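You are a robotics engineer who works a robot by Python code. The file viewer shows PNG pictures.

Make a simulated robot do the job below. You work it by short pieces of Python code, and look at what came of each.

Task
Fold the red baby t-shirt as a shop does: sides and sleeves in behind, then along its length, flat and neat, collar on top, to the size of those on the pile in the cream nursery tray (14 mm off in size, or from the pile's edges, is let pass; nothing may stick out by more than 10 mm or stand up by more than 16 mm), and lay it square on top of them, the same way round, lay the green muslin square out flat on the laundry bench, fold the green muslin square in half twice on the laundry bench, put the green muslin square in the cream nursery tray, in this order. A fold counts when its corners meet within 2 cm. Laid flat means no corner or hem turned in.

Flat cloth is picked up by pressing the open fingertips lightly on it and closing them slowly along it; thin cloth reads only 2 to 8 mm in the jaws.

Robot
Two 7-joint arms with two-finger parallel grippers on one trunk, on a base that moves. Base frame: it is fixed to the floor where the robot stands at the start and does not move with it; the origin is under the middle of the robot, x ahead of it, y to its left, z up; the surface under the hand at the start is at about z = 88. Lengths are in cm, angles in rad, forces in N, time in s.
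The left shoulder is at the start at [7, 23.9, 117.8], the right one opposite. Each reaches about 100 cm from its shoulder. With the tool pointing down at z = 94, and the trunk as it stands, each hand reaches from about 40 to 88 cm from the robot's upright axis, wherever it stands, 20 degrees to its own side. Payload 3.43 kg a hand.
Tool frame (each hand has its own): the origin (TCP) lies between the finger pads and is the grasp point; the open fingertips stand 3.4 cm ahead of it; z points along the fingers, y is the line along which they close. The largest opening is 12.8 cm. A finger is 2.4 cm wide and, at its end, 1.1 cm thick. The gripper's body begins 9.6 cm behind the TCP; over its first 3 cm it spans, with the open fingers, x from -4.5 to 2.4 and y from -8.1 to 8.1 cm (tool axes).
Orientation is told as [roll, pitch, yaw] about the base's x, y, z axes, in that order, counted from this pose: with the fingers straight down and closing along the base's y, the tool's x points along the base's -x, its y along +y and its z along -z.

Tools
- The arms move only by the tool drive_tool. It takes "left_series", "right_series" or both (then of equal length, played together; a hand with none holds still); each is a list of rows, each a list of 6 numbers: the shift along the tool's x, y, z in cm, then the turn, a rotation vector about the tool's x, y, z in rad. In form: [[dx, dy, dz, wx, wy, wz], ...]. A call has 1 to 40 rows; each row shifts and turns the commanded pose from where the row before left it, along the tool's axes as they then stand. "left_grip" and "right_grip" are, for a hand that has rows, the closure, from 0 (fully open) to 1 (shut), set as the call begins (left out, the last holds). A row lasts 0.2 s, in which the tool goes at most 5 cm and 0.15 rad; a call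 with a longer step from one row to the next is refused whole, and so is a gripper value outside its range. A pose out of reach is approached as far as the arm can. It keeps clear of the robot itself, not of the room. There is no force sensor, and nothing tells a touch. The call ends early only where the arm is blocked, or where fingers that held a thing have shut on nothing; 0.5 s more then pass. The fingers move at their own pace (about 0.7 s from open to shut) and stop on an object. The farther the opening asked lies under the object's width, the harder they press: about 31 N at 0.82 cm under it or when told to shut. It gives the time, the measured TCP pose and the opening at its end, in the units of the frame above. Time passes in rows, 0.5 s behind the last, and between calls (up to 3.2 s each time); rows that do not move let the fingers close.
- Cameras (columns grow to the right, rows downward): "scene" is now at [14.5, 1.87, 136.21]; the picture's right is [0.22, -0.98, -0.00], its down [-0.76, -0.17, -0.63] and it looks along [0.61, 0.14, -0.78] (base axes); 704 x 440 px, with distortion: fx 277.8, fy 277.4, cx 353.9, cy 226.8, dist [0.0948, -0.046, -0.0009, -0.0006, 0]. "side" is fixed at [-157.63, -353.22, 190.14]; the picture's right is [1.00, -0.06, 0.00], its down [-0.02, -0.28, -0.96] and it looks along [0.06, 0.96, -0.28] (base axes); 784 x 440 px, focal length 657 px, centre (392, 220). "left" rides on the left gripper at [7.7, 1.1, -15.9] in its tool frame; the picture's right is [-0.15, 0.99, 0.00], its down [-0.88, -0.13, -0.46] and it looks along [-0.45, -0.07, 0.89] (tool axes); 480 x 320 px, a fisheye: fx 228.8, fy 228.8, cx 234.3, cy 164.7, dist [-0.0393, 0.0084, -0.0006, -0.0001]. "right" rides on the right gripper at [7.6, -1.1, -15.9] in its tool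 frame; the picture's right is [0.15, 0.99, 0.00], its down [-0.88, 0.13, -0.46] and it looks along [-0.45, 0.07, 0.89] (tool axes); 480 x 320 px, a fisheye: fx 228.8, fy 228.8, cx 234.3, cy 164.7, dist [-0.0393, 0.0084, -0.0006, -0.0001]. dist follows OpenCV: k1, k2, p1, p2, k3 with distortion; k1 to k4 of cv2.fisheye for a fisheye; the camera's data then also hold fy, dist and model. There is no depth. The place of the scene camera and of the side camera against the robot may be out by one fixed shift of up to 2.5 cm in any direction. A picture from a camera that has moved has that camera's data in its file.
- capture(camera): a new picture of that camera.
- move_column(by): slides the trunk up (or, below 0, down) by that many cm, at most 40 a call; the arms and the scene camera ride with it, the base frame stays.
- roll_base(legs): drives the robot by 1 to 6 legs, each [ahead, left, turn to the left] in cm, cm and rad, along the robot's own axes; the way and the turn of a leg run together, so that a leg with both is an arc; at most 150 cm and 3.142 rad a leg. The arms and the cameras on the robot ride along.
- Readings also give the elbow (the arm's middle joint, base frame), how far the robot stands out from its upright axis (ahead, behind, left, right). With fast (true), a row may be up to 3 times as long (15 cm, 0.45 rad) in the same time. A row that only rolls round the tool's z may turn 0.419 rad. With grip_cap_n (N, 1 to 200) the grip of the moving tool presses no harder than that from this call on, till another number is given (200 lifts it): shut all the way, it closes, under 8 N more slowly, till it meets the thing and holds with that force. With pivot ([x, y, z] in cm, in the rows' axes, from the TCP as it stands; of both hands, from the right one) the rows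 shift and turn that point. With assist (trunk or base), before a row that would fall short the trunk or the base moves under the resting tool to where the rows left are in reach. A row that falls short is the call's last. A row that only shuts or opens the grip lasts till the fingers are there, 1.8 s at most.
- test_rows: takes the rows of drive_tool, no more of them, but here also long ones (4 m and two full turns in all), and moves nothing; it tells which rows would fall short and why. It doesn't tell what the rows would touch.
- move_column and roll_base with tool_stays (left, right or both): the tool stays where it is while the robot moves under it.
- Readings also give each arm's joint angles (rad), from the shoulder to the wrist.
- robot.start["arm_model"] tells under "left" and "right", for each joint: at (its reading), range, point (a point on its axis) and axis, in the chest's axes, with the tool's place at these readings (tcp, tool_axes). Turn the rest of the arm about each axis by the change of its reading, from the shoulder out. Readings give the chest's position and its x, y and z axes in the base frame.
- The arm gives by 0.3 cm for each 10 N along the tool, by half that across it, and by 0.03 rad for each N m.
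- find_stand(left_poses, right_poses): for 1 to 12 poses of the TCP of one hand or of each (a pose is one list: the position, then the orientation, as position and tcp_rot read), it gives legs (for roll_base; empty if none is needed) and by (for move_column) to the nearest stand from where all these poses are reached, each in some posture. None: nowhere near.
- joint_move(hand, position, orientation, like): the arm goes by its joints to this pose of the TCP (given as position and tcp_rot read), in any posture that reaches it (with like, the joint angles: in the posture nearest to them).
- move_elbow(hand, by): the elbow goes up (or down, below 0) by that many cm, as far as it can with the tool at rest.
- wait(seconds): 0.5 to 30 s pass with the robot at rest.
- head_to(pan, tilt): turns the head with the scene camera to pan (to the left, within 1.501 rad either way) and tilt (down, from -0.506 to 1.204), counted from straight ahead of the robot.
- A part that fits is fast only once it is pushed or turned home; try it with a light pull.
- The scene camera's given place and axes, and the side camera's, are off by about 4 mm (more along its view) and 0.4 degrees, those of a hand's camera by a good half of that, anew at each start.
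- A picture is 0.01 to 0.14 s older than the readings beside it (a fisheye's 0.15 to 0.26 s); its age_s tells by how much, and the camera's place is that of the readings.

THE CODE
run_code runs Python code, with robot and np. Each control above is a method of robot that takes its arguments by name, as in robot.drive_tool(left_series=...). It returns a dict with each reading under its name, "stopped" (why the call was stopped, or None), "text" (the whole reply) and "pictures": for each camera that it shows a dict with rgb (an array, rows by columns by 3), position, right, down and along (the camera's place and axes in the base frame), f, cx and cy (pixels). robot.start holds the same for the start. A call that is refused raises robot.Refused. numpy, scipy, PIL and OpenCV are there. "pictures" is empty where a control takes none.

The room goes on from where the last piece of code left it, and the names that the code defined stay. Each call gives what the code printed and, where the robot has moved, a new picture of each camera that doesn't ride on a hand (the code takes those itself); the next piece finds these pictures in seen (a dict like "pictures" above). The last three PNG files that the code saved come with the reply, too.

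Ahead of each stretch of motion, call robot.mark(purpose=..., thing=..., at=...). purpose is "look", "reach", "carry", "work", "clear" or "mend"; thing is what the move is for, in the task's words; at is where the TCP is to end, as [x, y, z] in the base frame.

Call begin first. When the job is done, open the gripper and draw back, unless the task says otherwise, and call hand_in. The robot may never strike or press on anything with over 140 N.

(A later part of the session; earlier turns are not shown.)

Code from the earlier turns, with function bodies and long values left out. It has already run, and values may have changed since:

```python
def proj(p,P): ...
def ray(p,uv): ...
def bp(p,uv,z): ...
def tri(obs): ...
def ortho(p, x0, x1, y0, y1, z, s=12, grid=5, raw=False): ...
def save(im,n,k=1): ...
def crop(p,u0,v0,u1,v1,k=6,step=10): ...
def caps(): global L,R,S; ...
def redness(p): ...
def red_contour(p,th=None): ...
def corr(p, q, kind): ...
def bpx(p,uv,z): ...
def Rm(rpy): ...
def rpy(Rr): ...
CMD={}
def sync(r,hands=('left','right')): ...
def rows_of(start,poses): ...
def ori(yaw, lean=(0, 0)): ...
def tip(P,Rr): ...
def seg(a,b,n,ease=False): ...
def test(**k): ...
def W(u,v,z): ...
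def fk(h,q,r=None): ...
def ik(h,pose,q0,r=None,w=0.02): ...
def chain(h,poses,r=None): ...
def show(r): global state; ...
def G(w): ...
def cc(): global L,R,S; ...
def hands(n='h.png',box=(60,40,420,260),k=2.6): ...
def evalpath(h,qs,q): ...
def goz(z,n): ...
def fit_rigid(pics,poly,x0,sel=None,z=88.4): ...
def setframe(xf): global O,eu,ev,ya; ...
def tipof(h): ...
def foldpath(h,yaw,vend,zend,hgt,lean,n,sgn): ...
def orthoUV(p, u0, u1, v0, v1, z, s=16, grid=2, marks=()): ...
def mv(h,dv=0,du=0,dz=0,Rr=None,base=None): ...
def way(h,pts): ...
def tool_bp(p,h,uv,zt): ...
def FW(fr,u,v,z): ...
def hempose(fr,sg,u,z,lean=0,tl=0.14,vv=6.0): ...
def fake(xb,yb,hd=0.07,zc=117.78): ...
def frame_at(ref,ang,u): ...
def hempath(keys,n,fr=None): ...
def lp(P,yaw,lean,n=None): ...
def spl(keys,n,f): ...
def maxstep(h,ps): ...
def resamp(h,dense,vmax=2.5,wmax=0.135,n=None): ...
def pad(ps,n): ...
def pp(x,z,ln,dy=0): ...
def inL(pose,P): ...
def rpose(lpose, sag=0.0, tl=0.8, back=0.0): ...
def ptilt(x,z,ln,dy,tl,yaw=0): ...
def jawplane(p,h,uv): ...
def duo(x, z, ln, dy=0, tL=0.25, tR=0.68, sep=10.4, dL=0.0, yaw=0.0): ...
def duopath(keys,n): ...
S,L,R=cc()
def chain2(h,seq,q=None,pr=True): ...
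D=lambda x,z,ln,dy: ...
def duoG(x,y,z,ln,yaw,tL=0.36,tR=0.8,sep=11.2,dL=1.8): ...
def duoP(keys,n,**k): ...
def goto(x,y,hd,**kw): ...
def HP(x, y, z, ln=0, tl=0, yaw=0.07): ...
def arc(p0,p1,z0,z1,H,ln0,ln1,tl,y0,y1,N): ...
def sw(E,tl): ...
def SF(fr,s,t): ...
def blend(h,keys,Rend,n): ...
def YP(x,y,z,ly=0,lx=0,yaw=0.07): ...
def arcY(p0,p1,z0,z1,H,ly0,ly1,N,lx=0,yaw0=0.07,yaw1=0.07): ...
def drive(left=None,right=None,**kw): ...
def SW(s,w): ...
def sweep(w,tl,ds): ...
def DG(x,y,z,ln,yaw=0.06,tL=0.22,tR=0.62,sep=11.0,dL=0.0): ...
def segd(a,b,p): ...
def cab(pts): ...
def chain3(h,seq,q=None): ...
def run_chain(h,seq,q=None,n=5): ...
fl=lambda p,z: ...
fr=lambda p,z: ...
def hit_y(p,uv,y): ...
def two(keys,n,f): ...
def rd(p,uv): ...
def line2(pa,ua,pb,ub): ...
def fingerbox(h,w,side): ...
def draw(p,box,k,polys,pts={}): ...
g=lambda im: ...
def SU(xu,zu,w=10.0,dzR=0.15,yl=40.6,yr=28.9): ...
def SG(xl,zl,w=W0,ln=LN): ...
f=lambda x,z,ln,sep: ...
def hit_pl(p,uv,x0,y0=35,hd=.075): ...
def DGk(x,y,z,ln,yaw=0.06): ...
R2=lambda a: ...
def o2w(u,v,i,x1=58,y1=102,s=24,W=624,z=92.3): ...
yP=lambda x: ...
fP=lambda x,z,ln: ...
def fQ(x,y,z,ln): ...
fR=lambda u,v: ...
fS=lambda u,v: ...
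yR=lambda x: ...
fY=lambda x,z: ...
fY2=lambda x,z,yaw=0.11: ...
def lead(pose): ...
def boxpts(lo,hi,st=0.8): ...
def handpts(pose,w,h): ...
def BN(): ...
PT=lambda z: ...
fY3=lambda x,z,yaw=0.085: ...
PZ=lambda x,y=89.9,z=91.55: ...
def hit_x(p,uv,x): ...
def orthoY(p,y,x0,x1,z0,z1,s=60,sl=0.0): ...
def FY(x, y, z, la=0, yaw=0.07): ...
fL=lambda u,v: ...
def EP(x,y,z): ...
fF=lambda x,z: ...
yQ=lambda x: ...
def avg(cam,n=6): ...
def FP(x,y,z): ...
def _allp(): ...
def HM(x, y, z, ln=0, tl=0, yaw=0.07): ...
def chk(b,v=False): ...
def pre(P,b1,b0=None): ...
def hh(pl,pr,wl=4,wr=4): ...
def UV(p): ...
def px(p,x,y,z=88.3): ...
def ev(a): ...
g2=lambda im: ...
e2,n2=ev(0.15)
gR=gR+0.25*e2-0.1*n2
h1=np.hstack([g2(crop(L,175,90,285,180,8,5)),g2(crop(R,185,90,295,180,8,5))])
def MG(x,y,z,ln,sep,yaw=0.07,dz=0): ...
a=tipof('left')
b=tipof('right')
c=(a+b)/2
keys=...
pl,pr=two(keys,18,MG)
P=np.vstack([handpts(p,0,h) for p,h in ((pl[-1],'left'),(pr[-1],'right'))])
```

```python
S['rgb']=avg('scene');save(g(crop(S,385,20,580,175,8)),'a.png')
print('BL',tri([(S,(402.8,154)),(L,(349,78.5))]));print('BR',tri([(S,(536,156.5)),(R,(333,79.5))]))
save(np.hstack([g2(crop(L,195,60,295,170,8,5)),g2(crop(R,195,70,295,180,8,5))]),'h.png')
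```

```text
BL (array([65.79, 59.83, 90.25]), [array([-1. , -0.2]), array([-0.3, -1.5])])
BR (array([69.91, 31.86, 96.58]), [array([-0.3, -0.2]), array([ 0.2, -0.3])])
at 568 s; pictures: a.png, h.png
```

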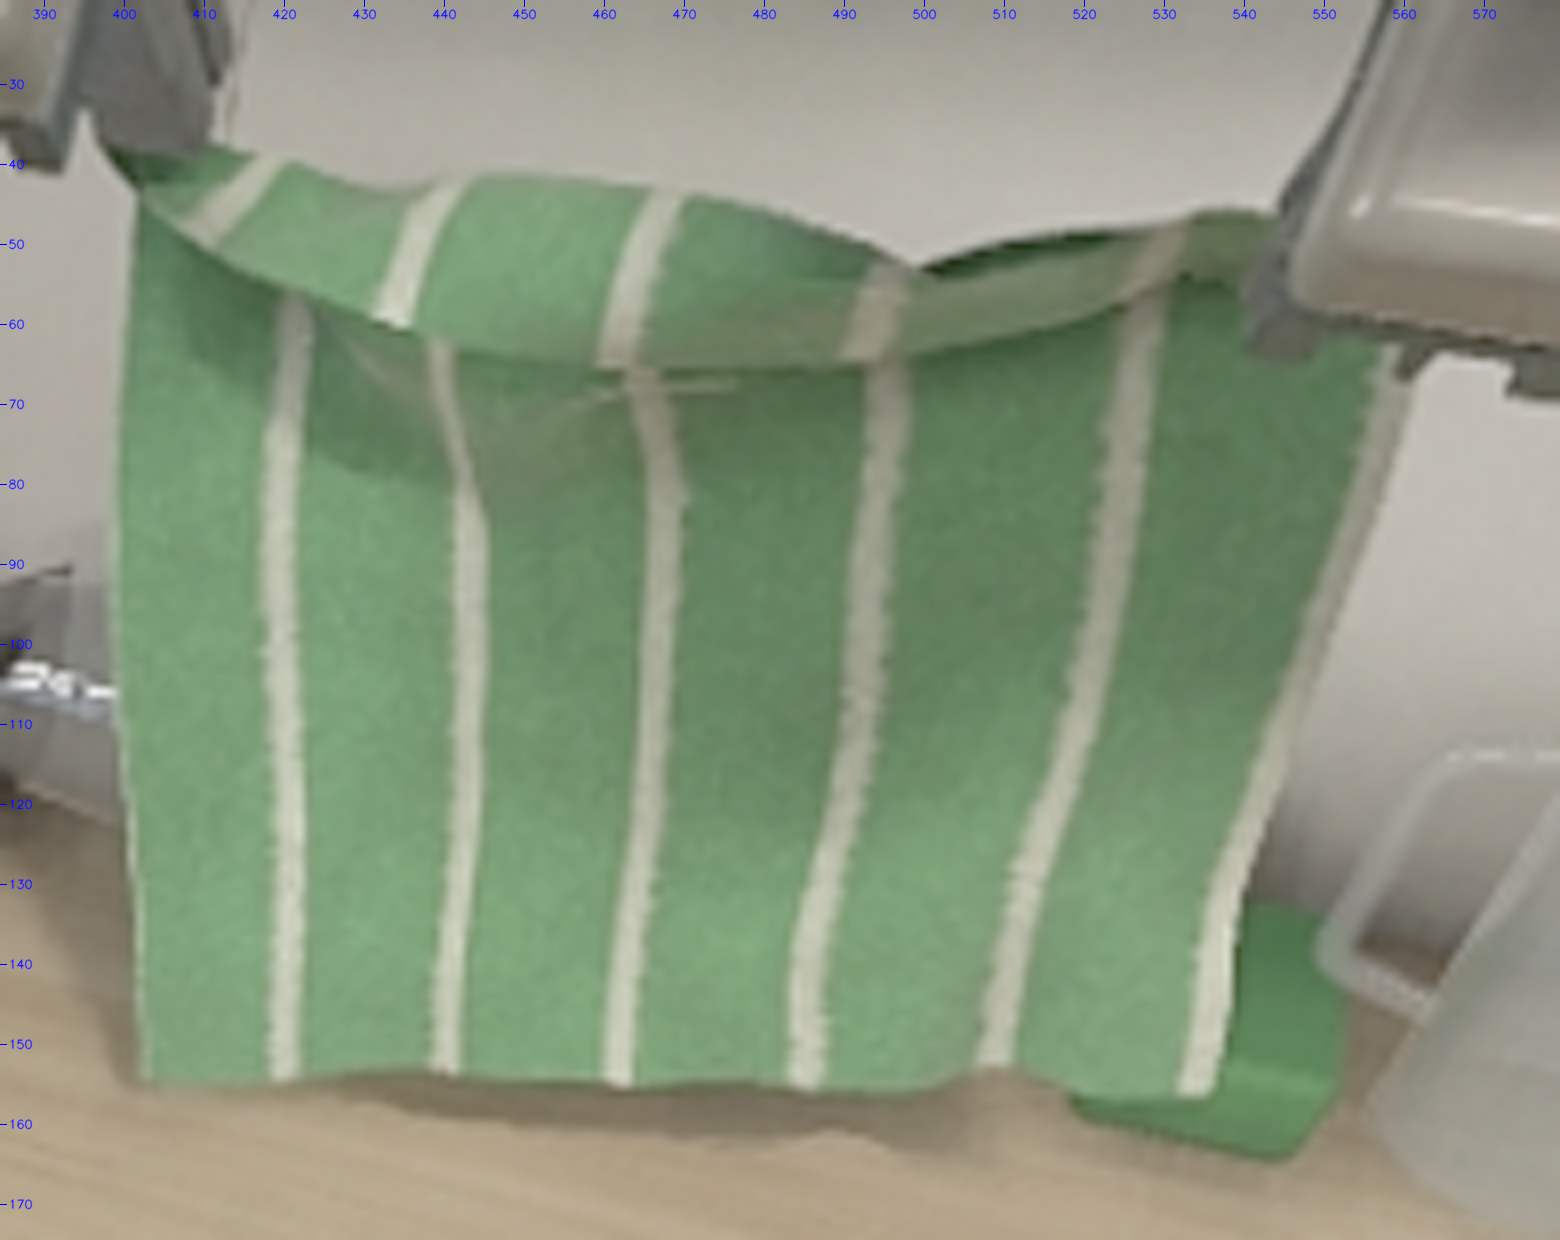

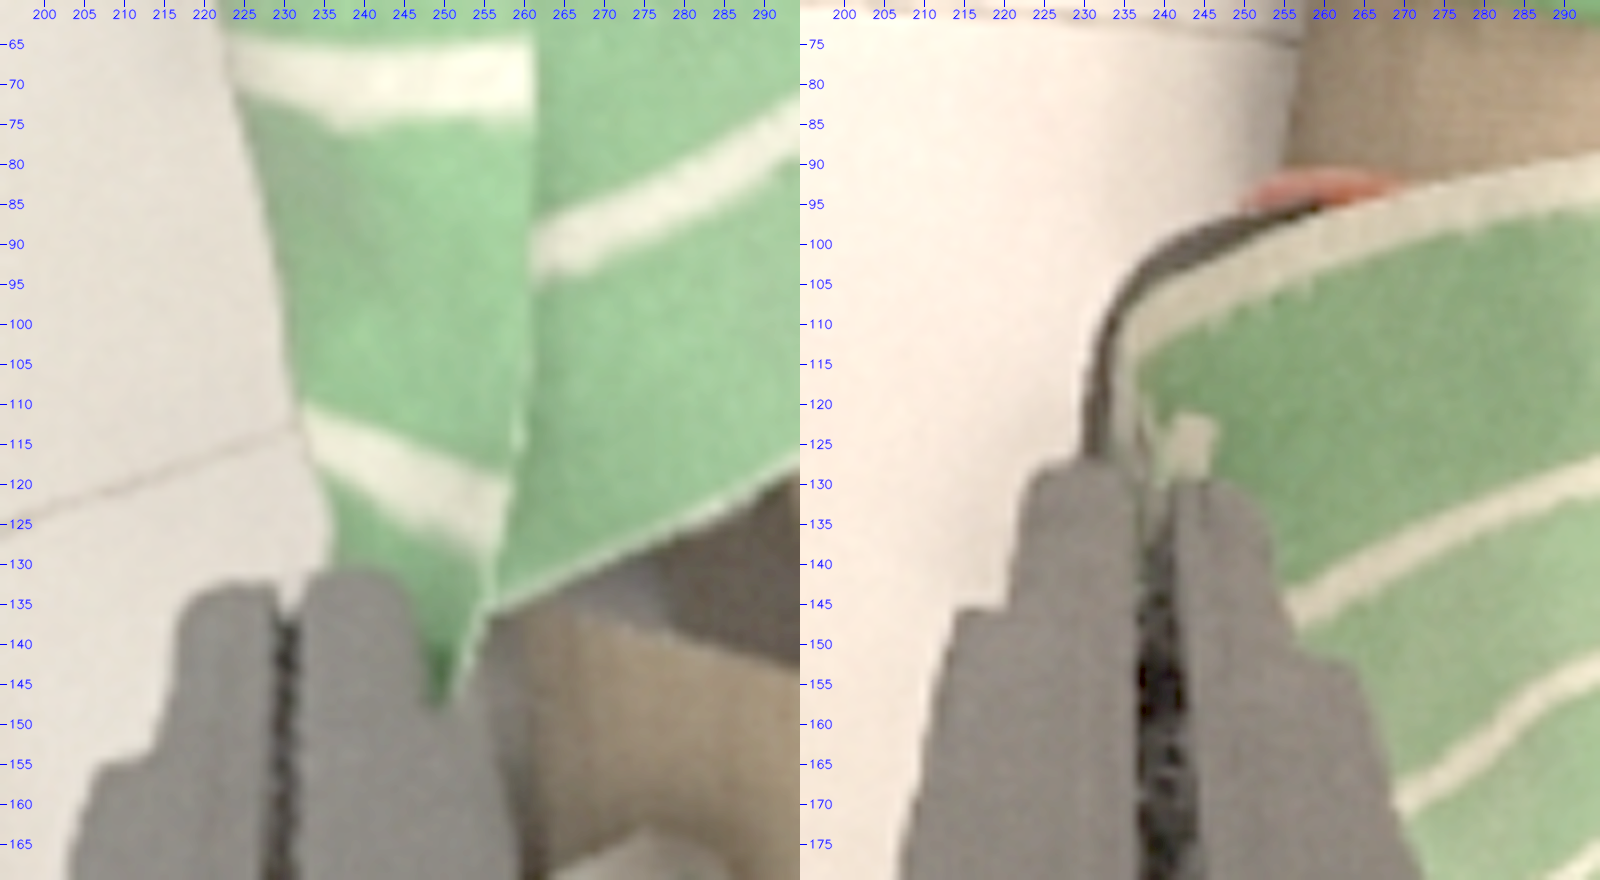

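```python
def MG2(x,y,z,ln,sep,dz,dx,yaw=0.07):
    e_,n_=ev(yaw);c=np.array([x,y])
    return HP(*(c+sep/2*n_-dx/2*e_),z+dz/2,ln,0,yaw),HP(*(c-sep/2*n_+dx/2*e_),z-dz/2,ln,0,yaw)
keys=[[66,51,116.5,.9,24,0,0],[68,53.3,116.2,.9,25,1.5,0],[69.5,55.5,115.2,.88,25.6,3,0]]
pl,pr=two(keys,6,MG2)
t=test(left=pl,right=pr)
robot.mark(purpose='work',thing='green muslin square',at=pl[-1][0].round(1).tolist())
drive(left=pl,right=pr)
cc();hands('h.png',(0,0,480,320),2);S['rgb']=avg('scene');save(g(crop(S,360,15,560,175,8)),'a.png')
```

```text
every row is in reach
t 570.3 stop=None
 left tip [ 68.55  68.36 116.76] err [-0.07  0.09  0.04] rerr 0.008 w 0.16 q [ 2.05  0.57 -1.83  1.74 -1.97  1.03 -0.42] elb [22.2, 89.7, 134.6]
 right tip [ 70.26  42.91 113.66] err [-0.14  0.17 -0.05] rerr 0.003 w 0.29 q [ 1.98  0.5  -1.75  1.9   1.03 -1.5   0.06] elb [47.9, 7.5, 133.0]
at 571 s; pictures: scene, side, h.png, a.png
```

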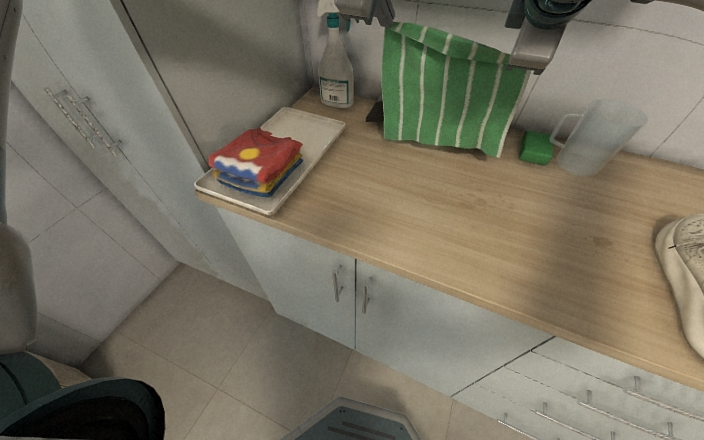

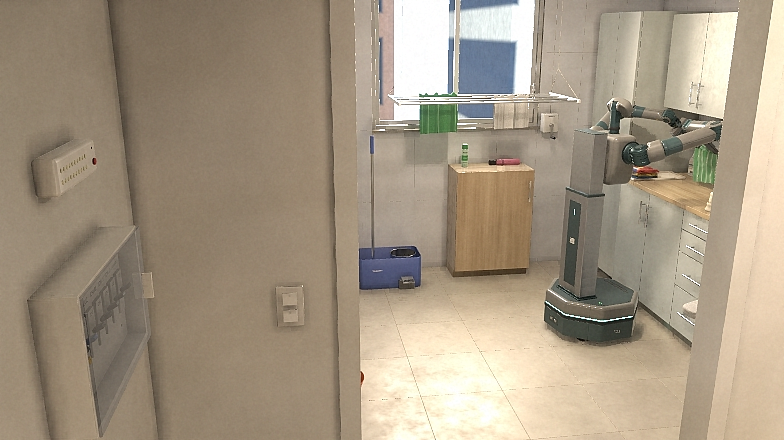

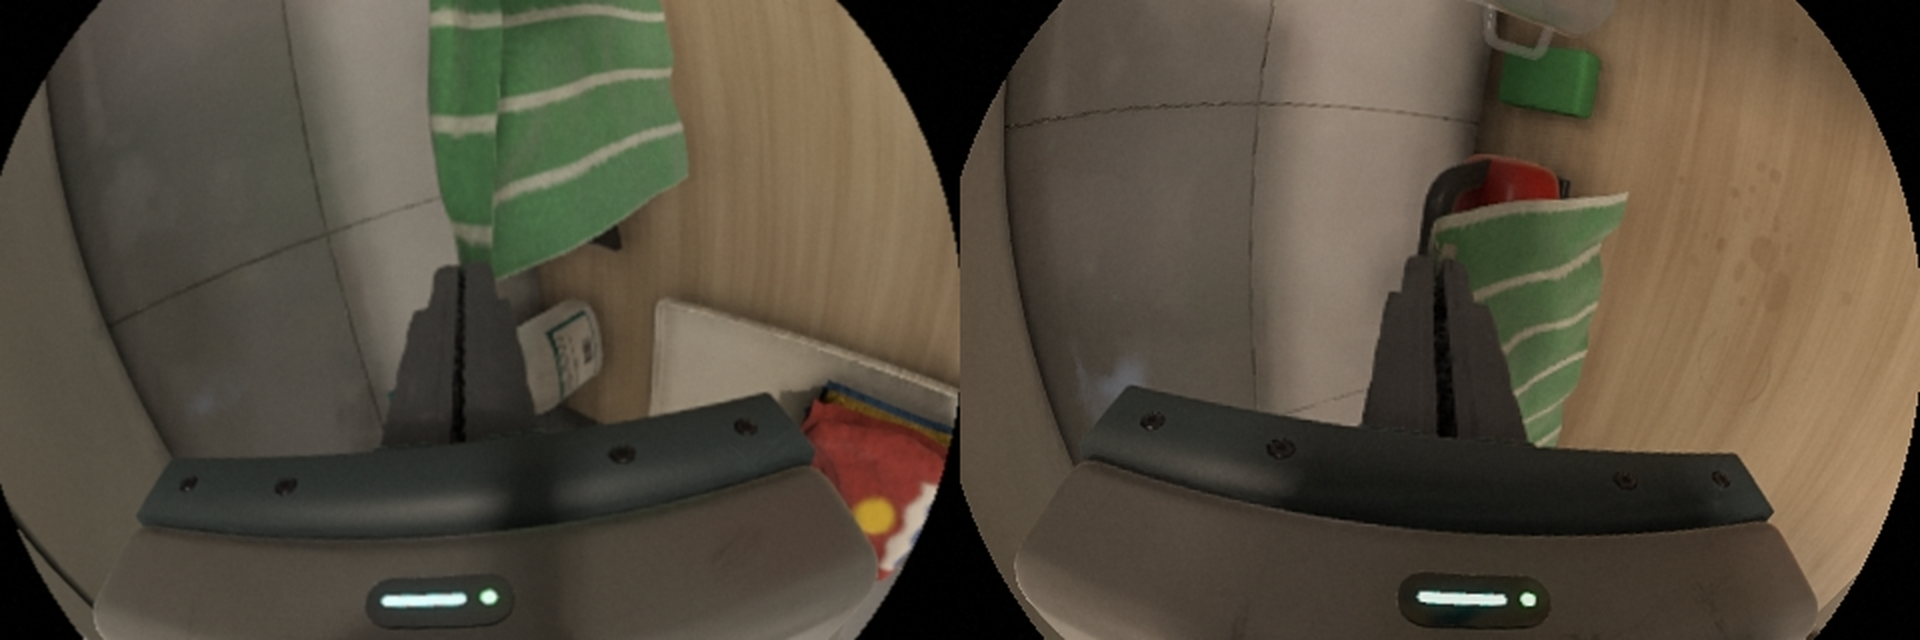

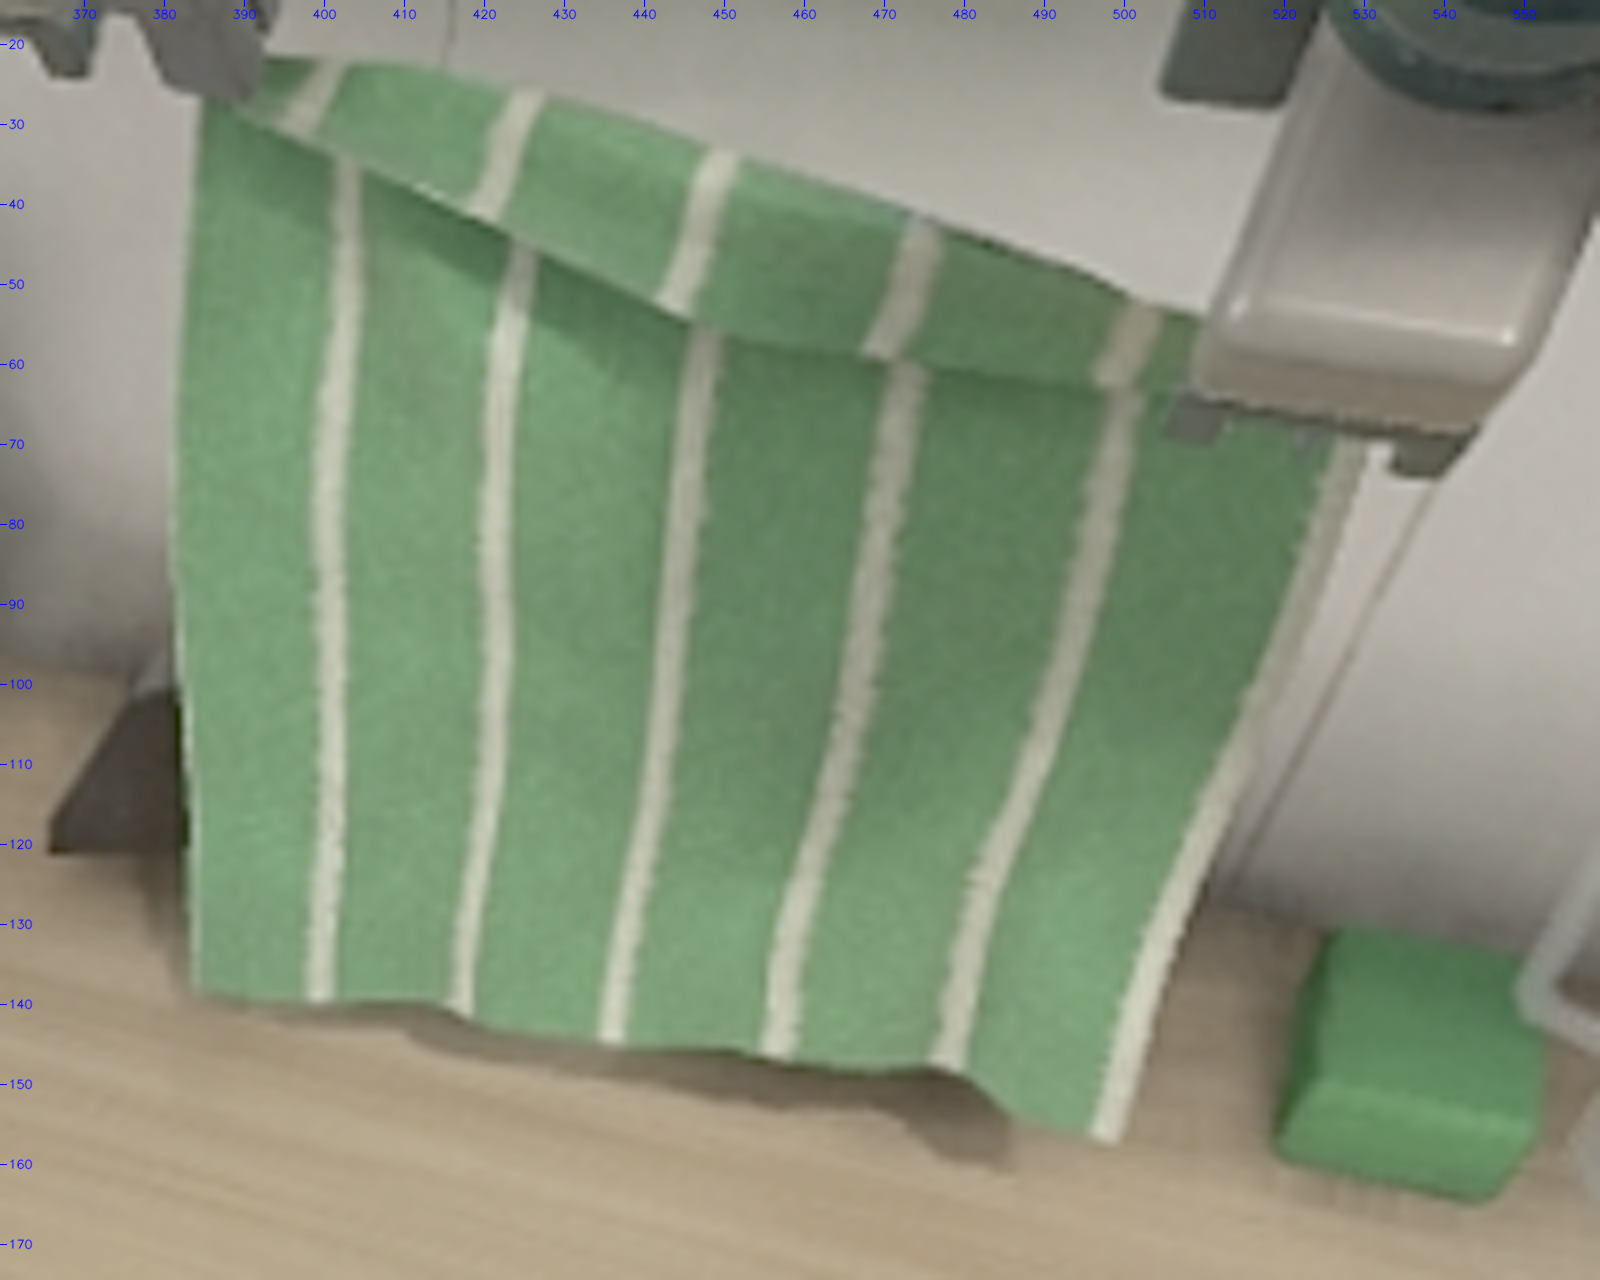

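```python
print('BL',tri([(S,(383.5,138.3)),(L,(344,88))]));print('BR',tri([(S,(499.5,157.3)),(R,(333.5,96))]))
for su,lu in [((399.5,139.8),(341,63)),((417.5,141.5),(336,36)),((436.2,145),(332,8))]: print(tri([(S,su),(L,lu)]))
for su,ru in [((478.5,148.5),(320.5,121)),((456.8,147),(319,153)),((436.2,145),(313,177))]: print(tri([(S,su),(R,ru)]))
print('right edge', tri([(S,(513.5,115)),(R,(293,101))]))
```

```text
BL (array([69.96, 67.2 , 90.04]), [array([-0.7, -0.1]), array([-0.3, -1.1])])
BR (array([72.64, 38.18, 92.4 ]), [array([-0.5, -0.3]), array([ 0.4, -0.6])])
(array([70.26, 62.68, 90.83]), [array([-0.7,  0. ]), array([-0.4, -0.9])])
(array([70.75, 57.93, 91.52]), [array([-0.7,  0.1]), array([-0.5, -1. ])])
(array([70.86, 53.  , 92.01]), [array([-0.6,  0.1]), array([-0.5, -0.7])])
(array([73.46, 43.19, 92.59]), [array([0.1, 0.1]), array([-0.1,  0.1])])
(array([71.48, 48.13, 92.8 ]), [array([-0.4, -0.4]), array([ 0.6, -0.6])])
(array([71.1 , 53.05, 92.04]), [array([-0.4, -0.5]), array([ 0.7, -0.6])])
right edge (array([ 73.27,  39.63, 102.43]), [array([-0.7, -0.6]), array([ 1. , -1.2])])
at 571 s; pictures: none, as the robot has not moved
```

```python
keys=[[69.5,55.5,115.2,.88,25.6,3,0],[68.0,55.5,111.3,.8,25.5,4.5,.3],[63.2,55.2,108.0,.65,25.5,4,1.2],[57.3,54.9,103.1,.45,25.6,3,2.2],[51.4,54.5,97.6,.25,25.6,1.8,3.1],[45.5,54.1,91.6,.04,25.6,.4,3.9]]
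pl,pr=two(keys,22,MG2)
t=test(left=pl,right=pr)
robot.mark(purpose='work',thing='green muslin square',at=pl[-1][0].round(1).tolist())
drive(left=pl,right=pr)
cc();hands('h.png',(0,0,480,320),2);S['rgb']=avg('scene');save(g(crop(S,300,120,520,280,7)),'a.png');save(g(ortho(S,34,76,32,74,88.2,s=22,grid=2)),'o.png')
```

```text
every row is in reach
t 576.0 stop=None
 left tip [42.6  66.79 91.83] err [-0.06  0.05  0.03] rerr 0.003 w 0.16 q [ 1.89  0.66 -1.96  2.04 -1.47  1.27 -0.45] elb [21.8, 92.9, 128.0]
 right tip [48.2  41.64 91.4 ] err [-0.14  0.17  0.  ] rerr 0.002 w 0.29 q [ 1.69  0.5  -1.7   2.02  1.58 -1.47  0.15] elb [50.5, 8.0, 122.1]
at 576 s; pictures: scene, side, h.png, a.png, o.png
```

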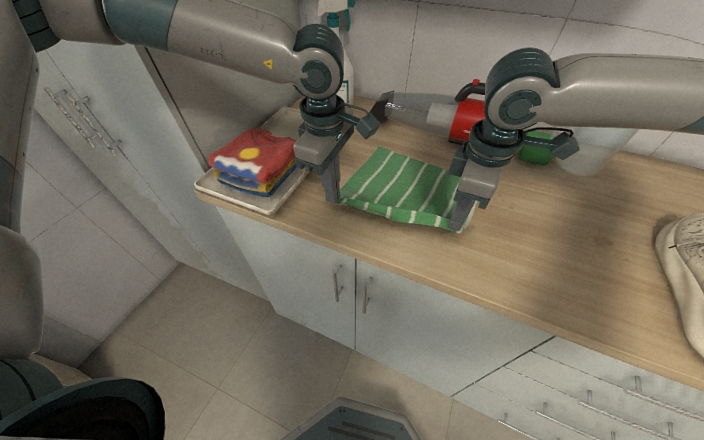

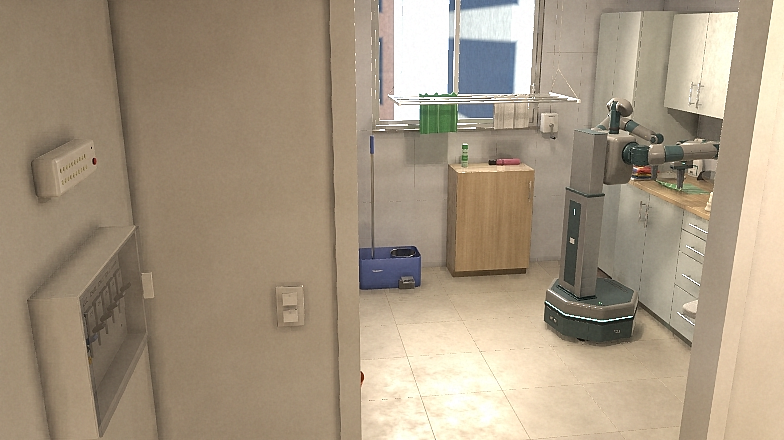

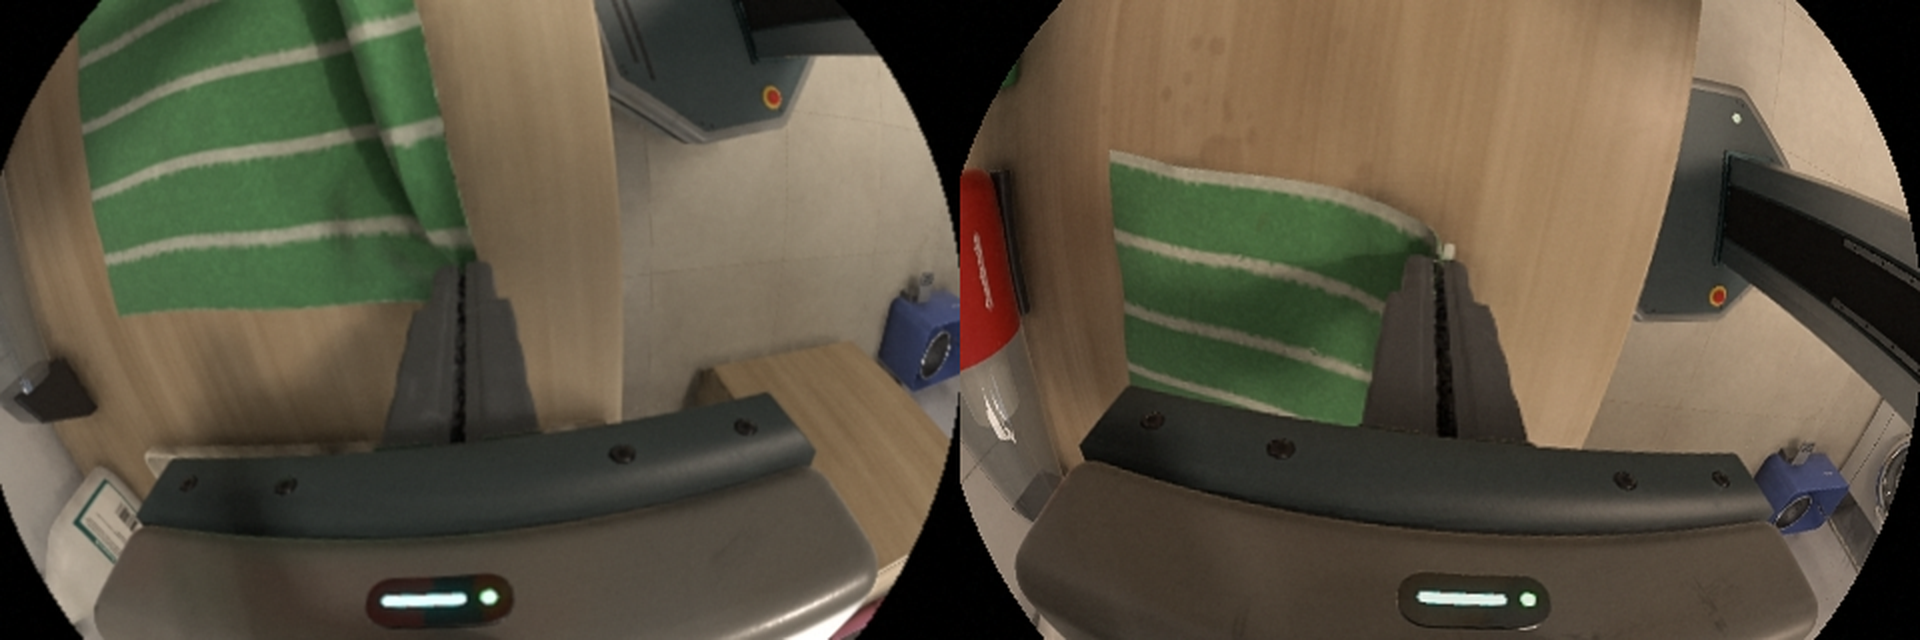

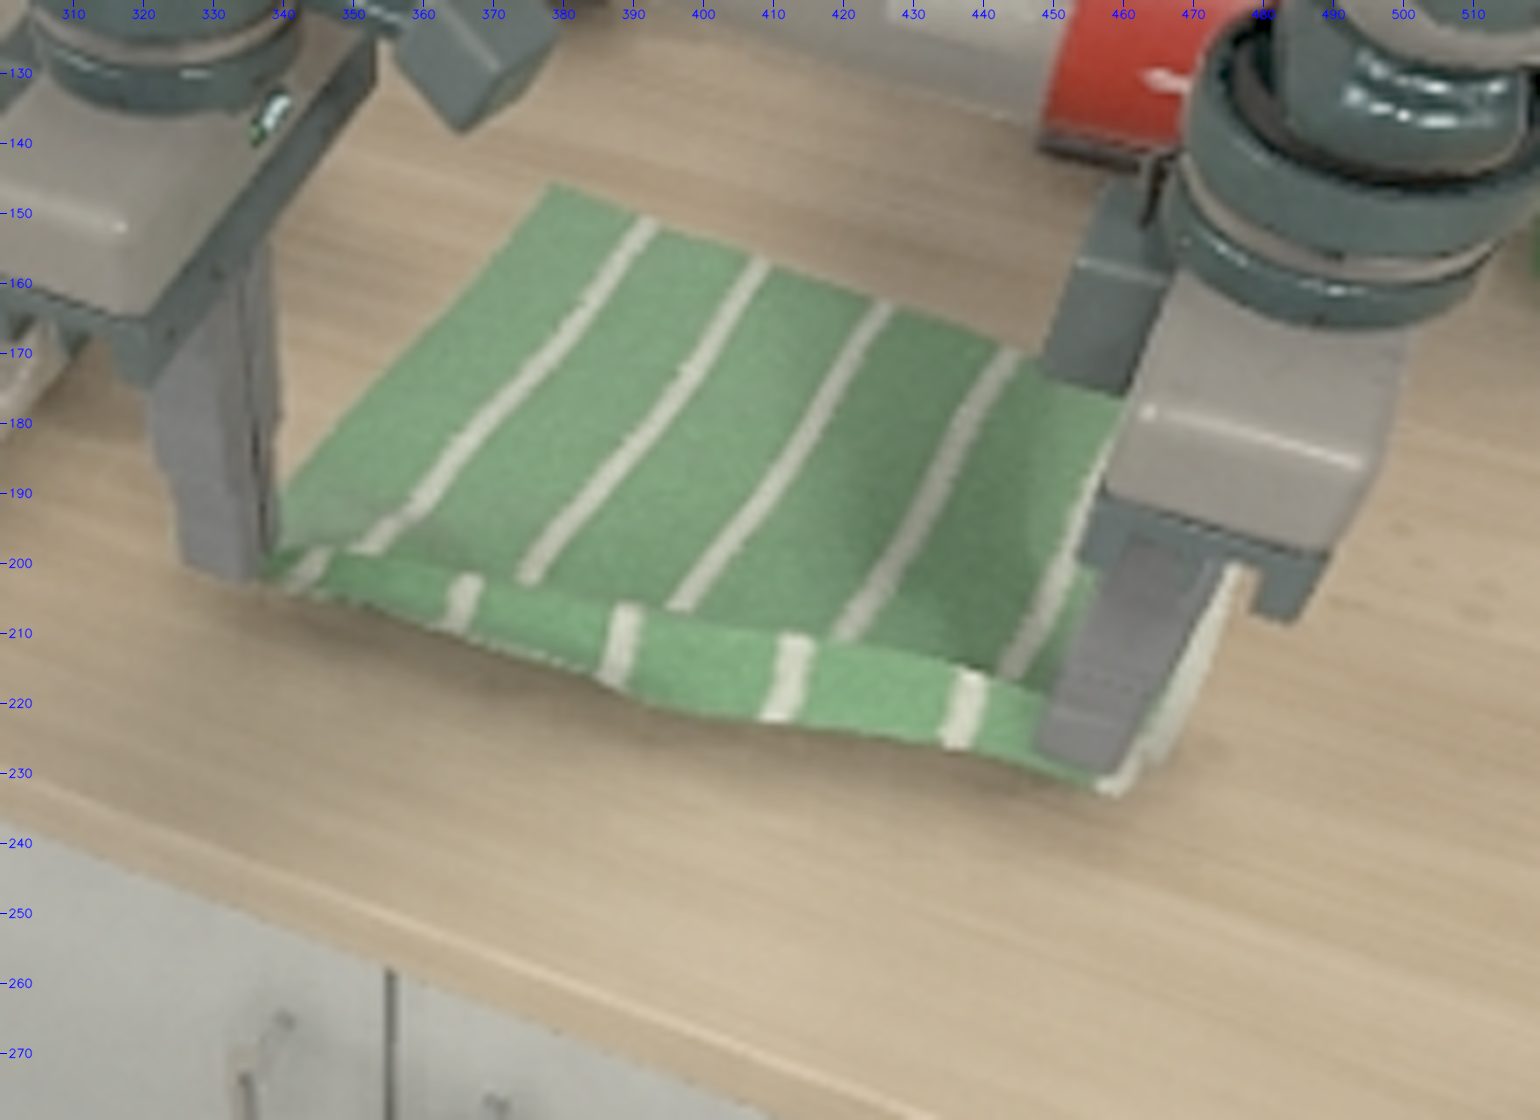

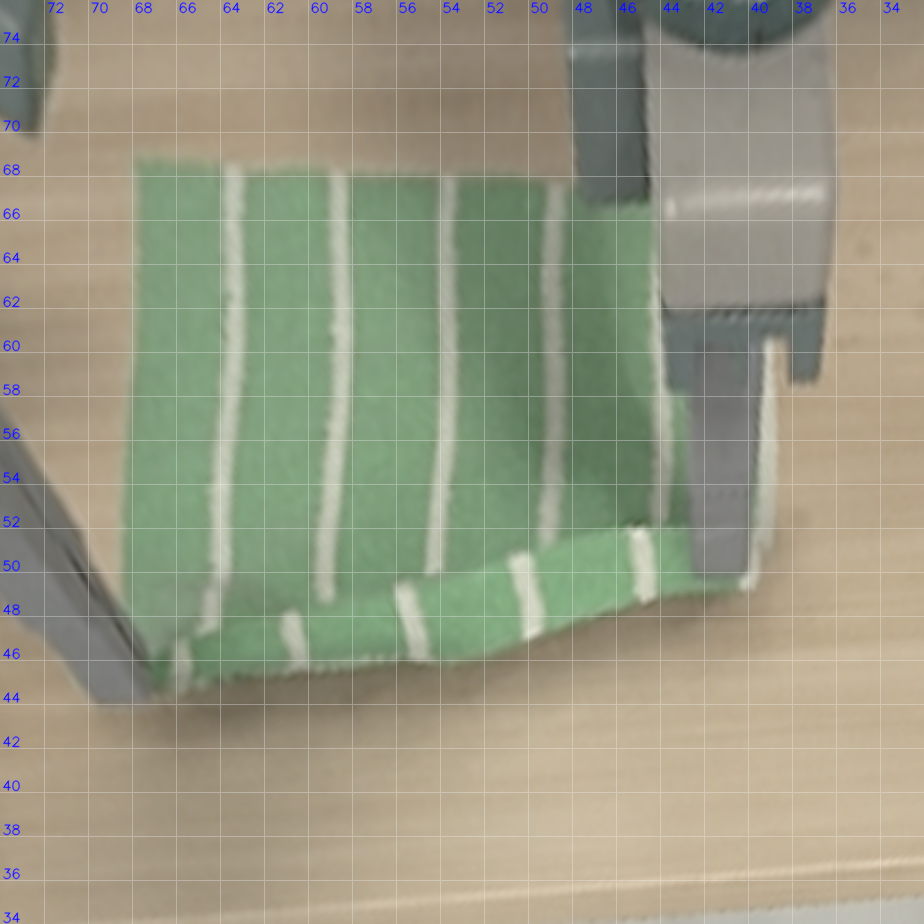

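```python
print(bp(R,(75,75.5),88.15),bp(L,(59,158),88.15),bp(S,(378.7,145.7),88.15))
pl=way('left',[(HP(41.0,66.7,90.0,0.02,0,.07),2),(HP(40.3,66.7,88.55,0,0,.07),3)])
pr=way('right',[(HP(47.8,41.5,89.9,0.02,0,.07),2),(HP(47.6,41.6,88.65,0,0,.07),3)])
robot.mark(purpose='work',thing='green muslin square',at=pl[-1][0].round(1).tolist())
drive(left=pl,right=pr)
cc();save(np.hstack([g(crop(L,140,30,300,190,6,10)),g(crop(R,140,50,300,210,6,10))]),'h.png');S['rgb']=avg('scene');save(g(crop(S,300,120,520,280,7)),'a.png')
```

```text
[[69.27 38.34 88.15]] [[69.22 68.12 88.15]] [[68.77 67.72 88.15]]
t 577.6 stop=None
 left tip [40.33 66.75 88.81] err [0.01 0.06 0.26] rerr 0.007 w 0.16 q [ 1.85  0.67 -2.    2.08 -1.51  1.24 -0.42] elb [21.8, 93.3, 126.6]
 right tip [47.55 41.92 89.03] err [-0.07  0.3   0.38] rerr 0.009 w 0.29 q [ 1.65  0.5  -1.72  2.01  1.58 -1.43  0.14] elb [50.7, 8.3, 120.7]
at 578 s; pictures: scene, side, h.png, a.png
```

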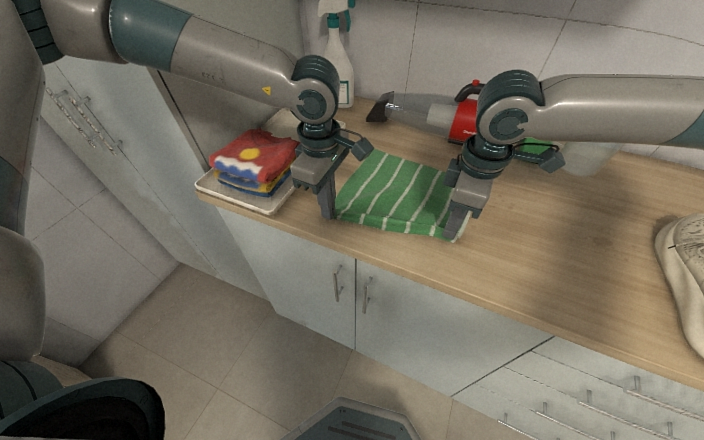

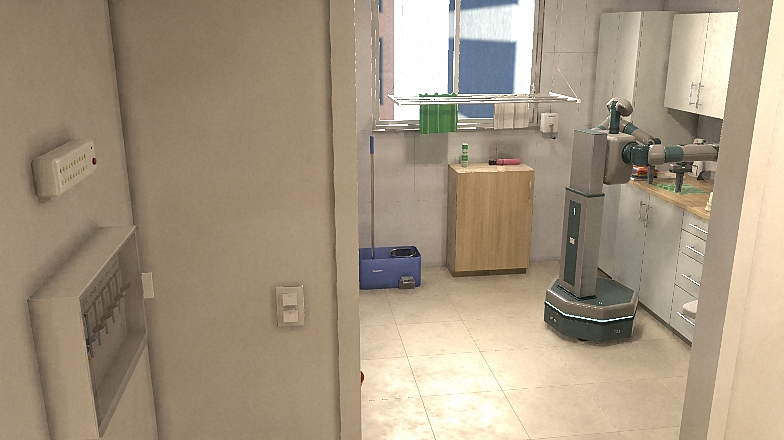

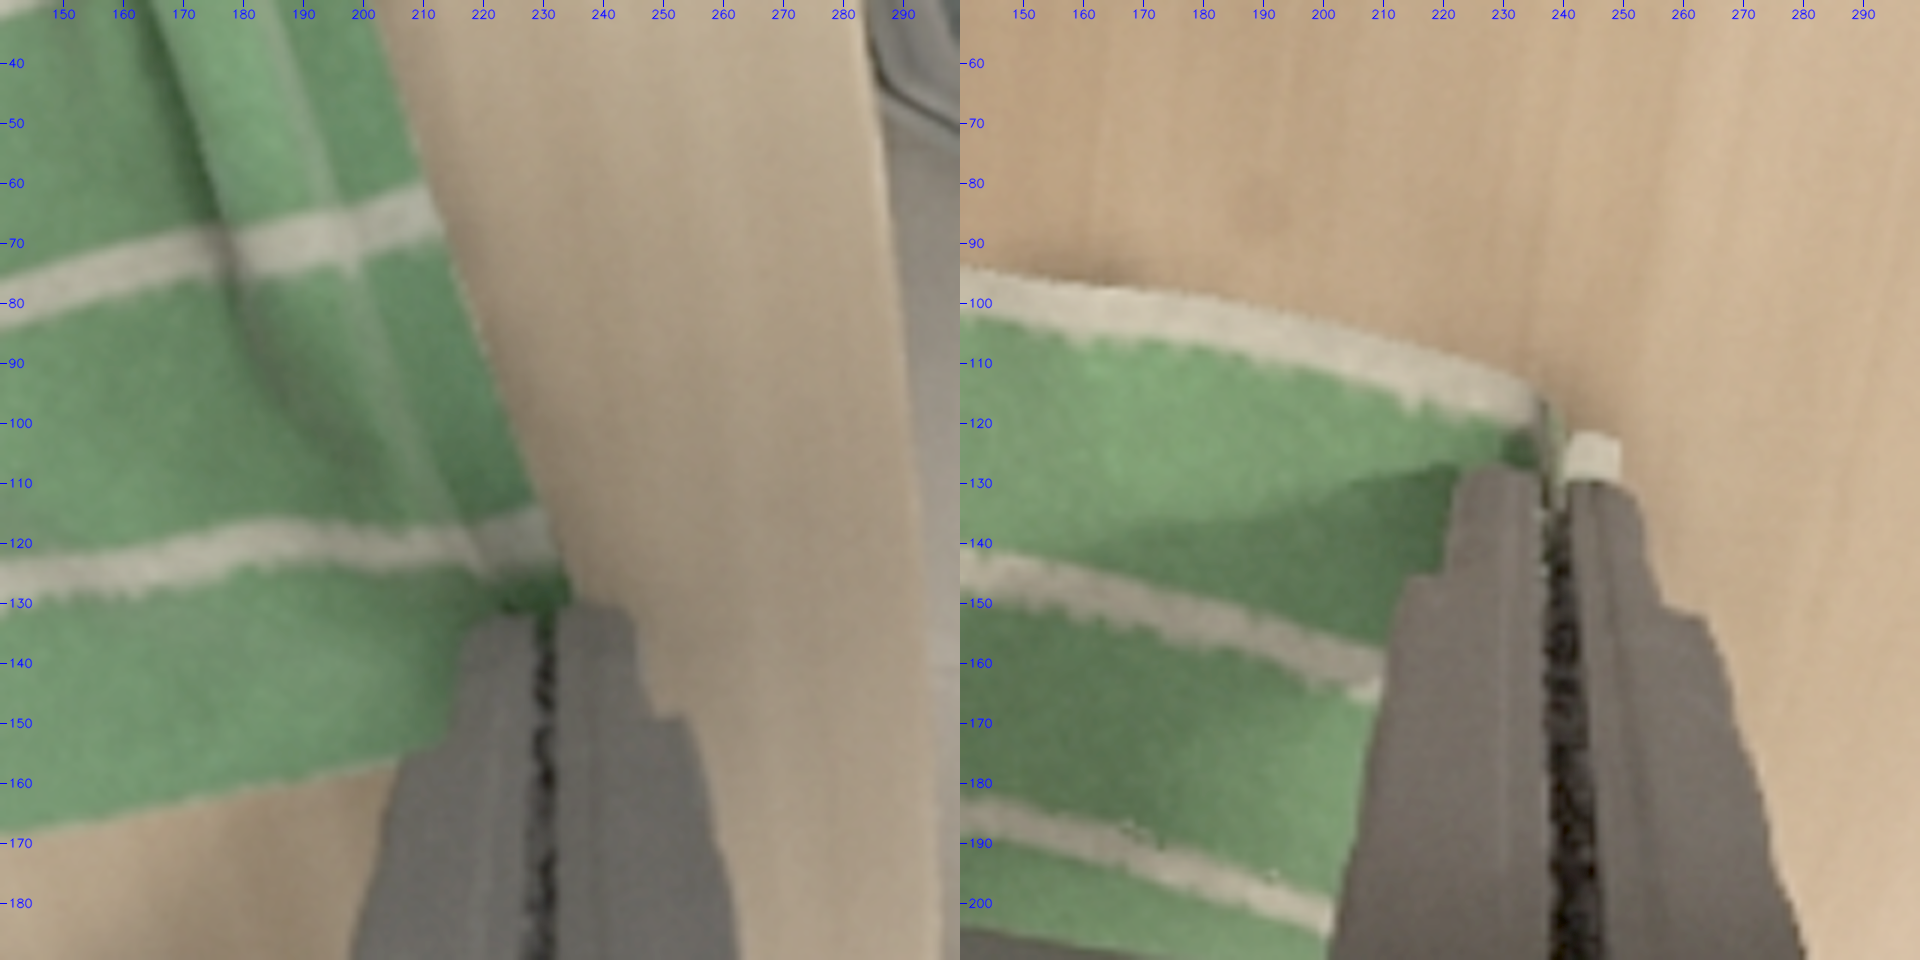

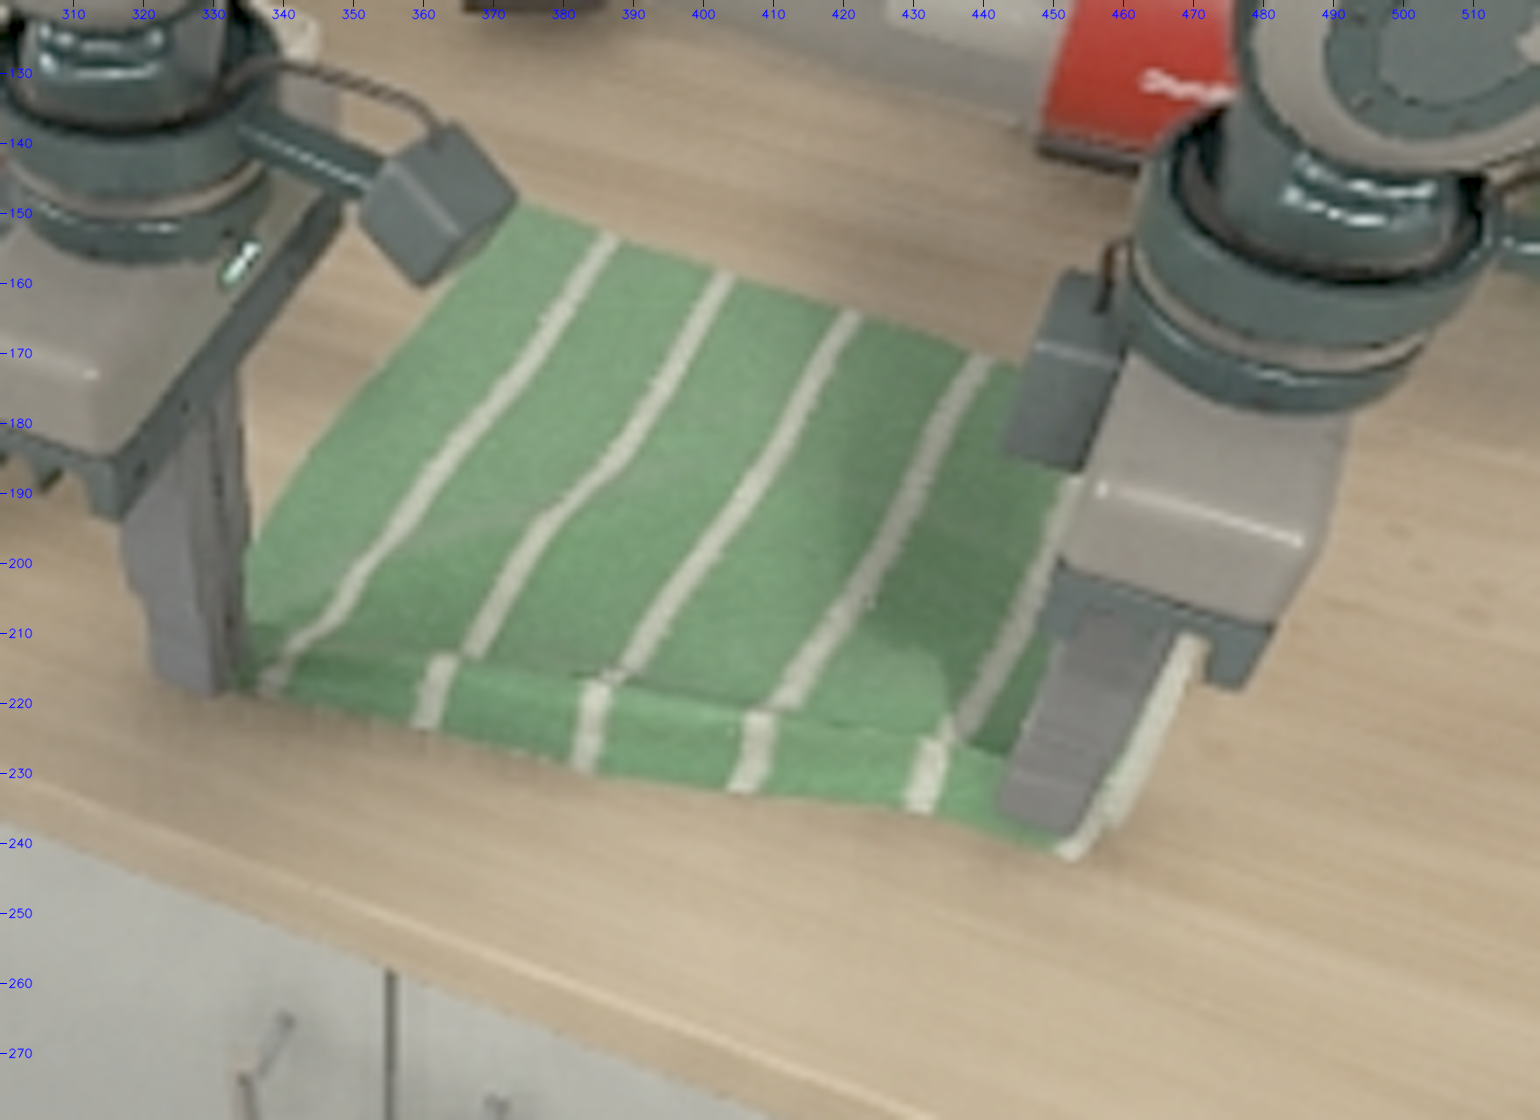

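```python
robot.mark(purpose='work',thing='green muslin square',at=HP(43.9,41.4,88.1)[0].round(1).tolist())
pl=way('left',[(HP(39.7,66.7,88.75,0,0,.07),2)]);pr=way('right',[(HP(46.6,41.5,88.55,0,0,.07),2)])
drive(left=pl,right=pr,lw=2.0,rw=2.2,grip_cap_n=200)
cc();h1=np.hstack([g(crop(L,150,70,300,190,6,10)),g(crop(R,150,70,300,190,6,10))])
pl=way('left',[(HP(38.9,66.65,88.75,0,0,.07),2)]);pr=way('right',[(HP(45.4,41.4,88.15,0,0,.07),2)])
drive(left=pl,right=pr,lw=4.0,rw=4.6)
cc();save(np.vstack([h1,np.hstack([g(crop(L,150,70,300,190,6,10)),g(crop(R,150,70,300,190,6,10))])]),'h.png');S['rgb']=avg('scene');save(g(crop(S,300,120,520,280,7)),'a.png')
```

```text
t 578.6 stop=None
 left tip [39.67 66.87 88.71] err [-0.04  0.17 -0.04] rerr 0.003 w 1.96 q [ 1.85  0.68 -2.    2.1  -1.51  1.24 -0.41] elb [21.5, 93.6, 126.5]
 right tip [46.54 41.67 88.57] err [-0.05  0.17  0.02] rerr 0.004 w 2.17 q [ 1.64  0.5  -1.73  2.03  1.57 -1.43  0.16] elb [50.7, 8.3, 120.4]
t 579.6 stop=None
 left tip [38.83 66.79 88.76] err [-0.08  0.15  0.01] rerr 0.003 w 3.98 q [ 1.86  0.68 -2.    2.13 -1.52  1.24 -0.39] elb [21.2, 93.8, 126.6]
 right tip [45.3  41.61 88.19] err [-0.09  0.21  0.04] rerr 0.004 w 4.58 q [ 1.64  0.49 -1.73  2.06  1.56 -1.43  0.2 ] elb [50.7, 8.5, 120.1]
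at 580 s; pictures: scene, side, h.png, a.png
```

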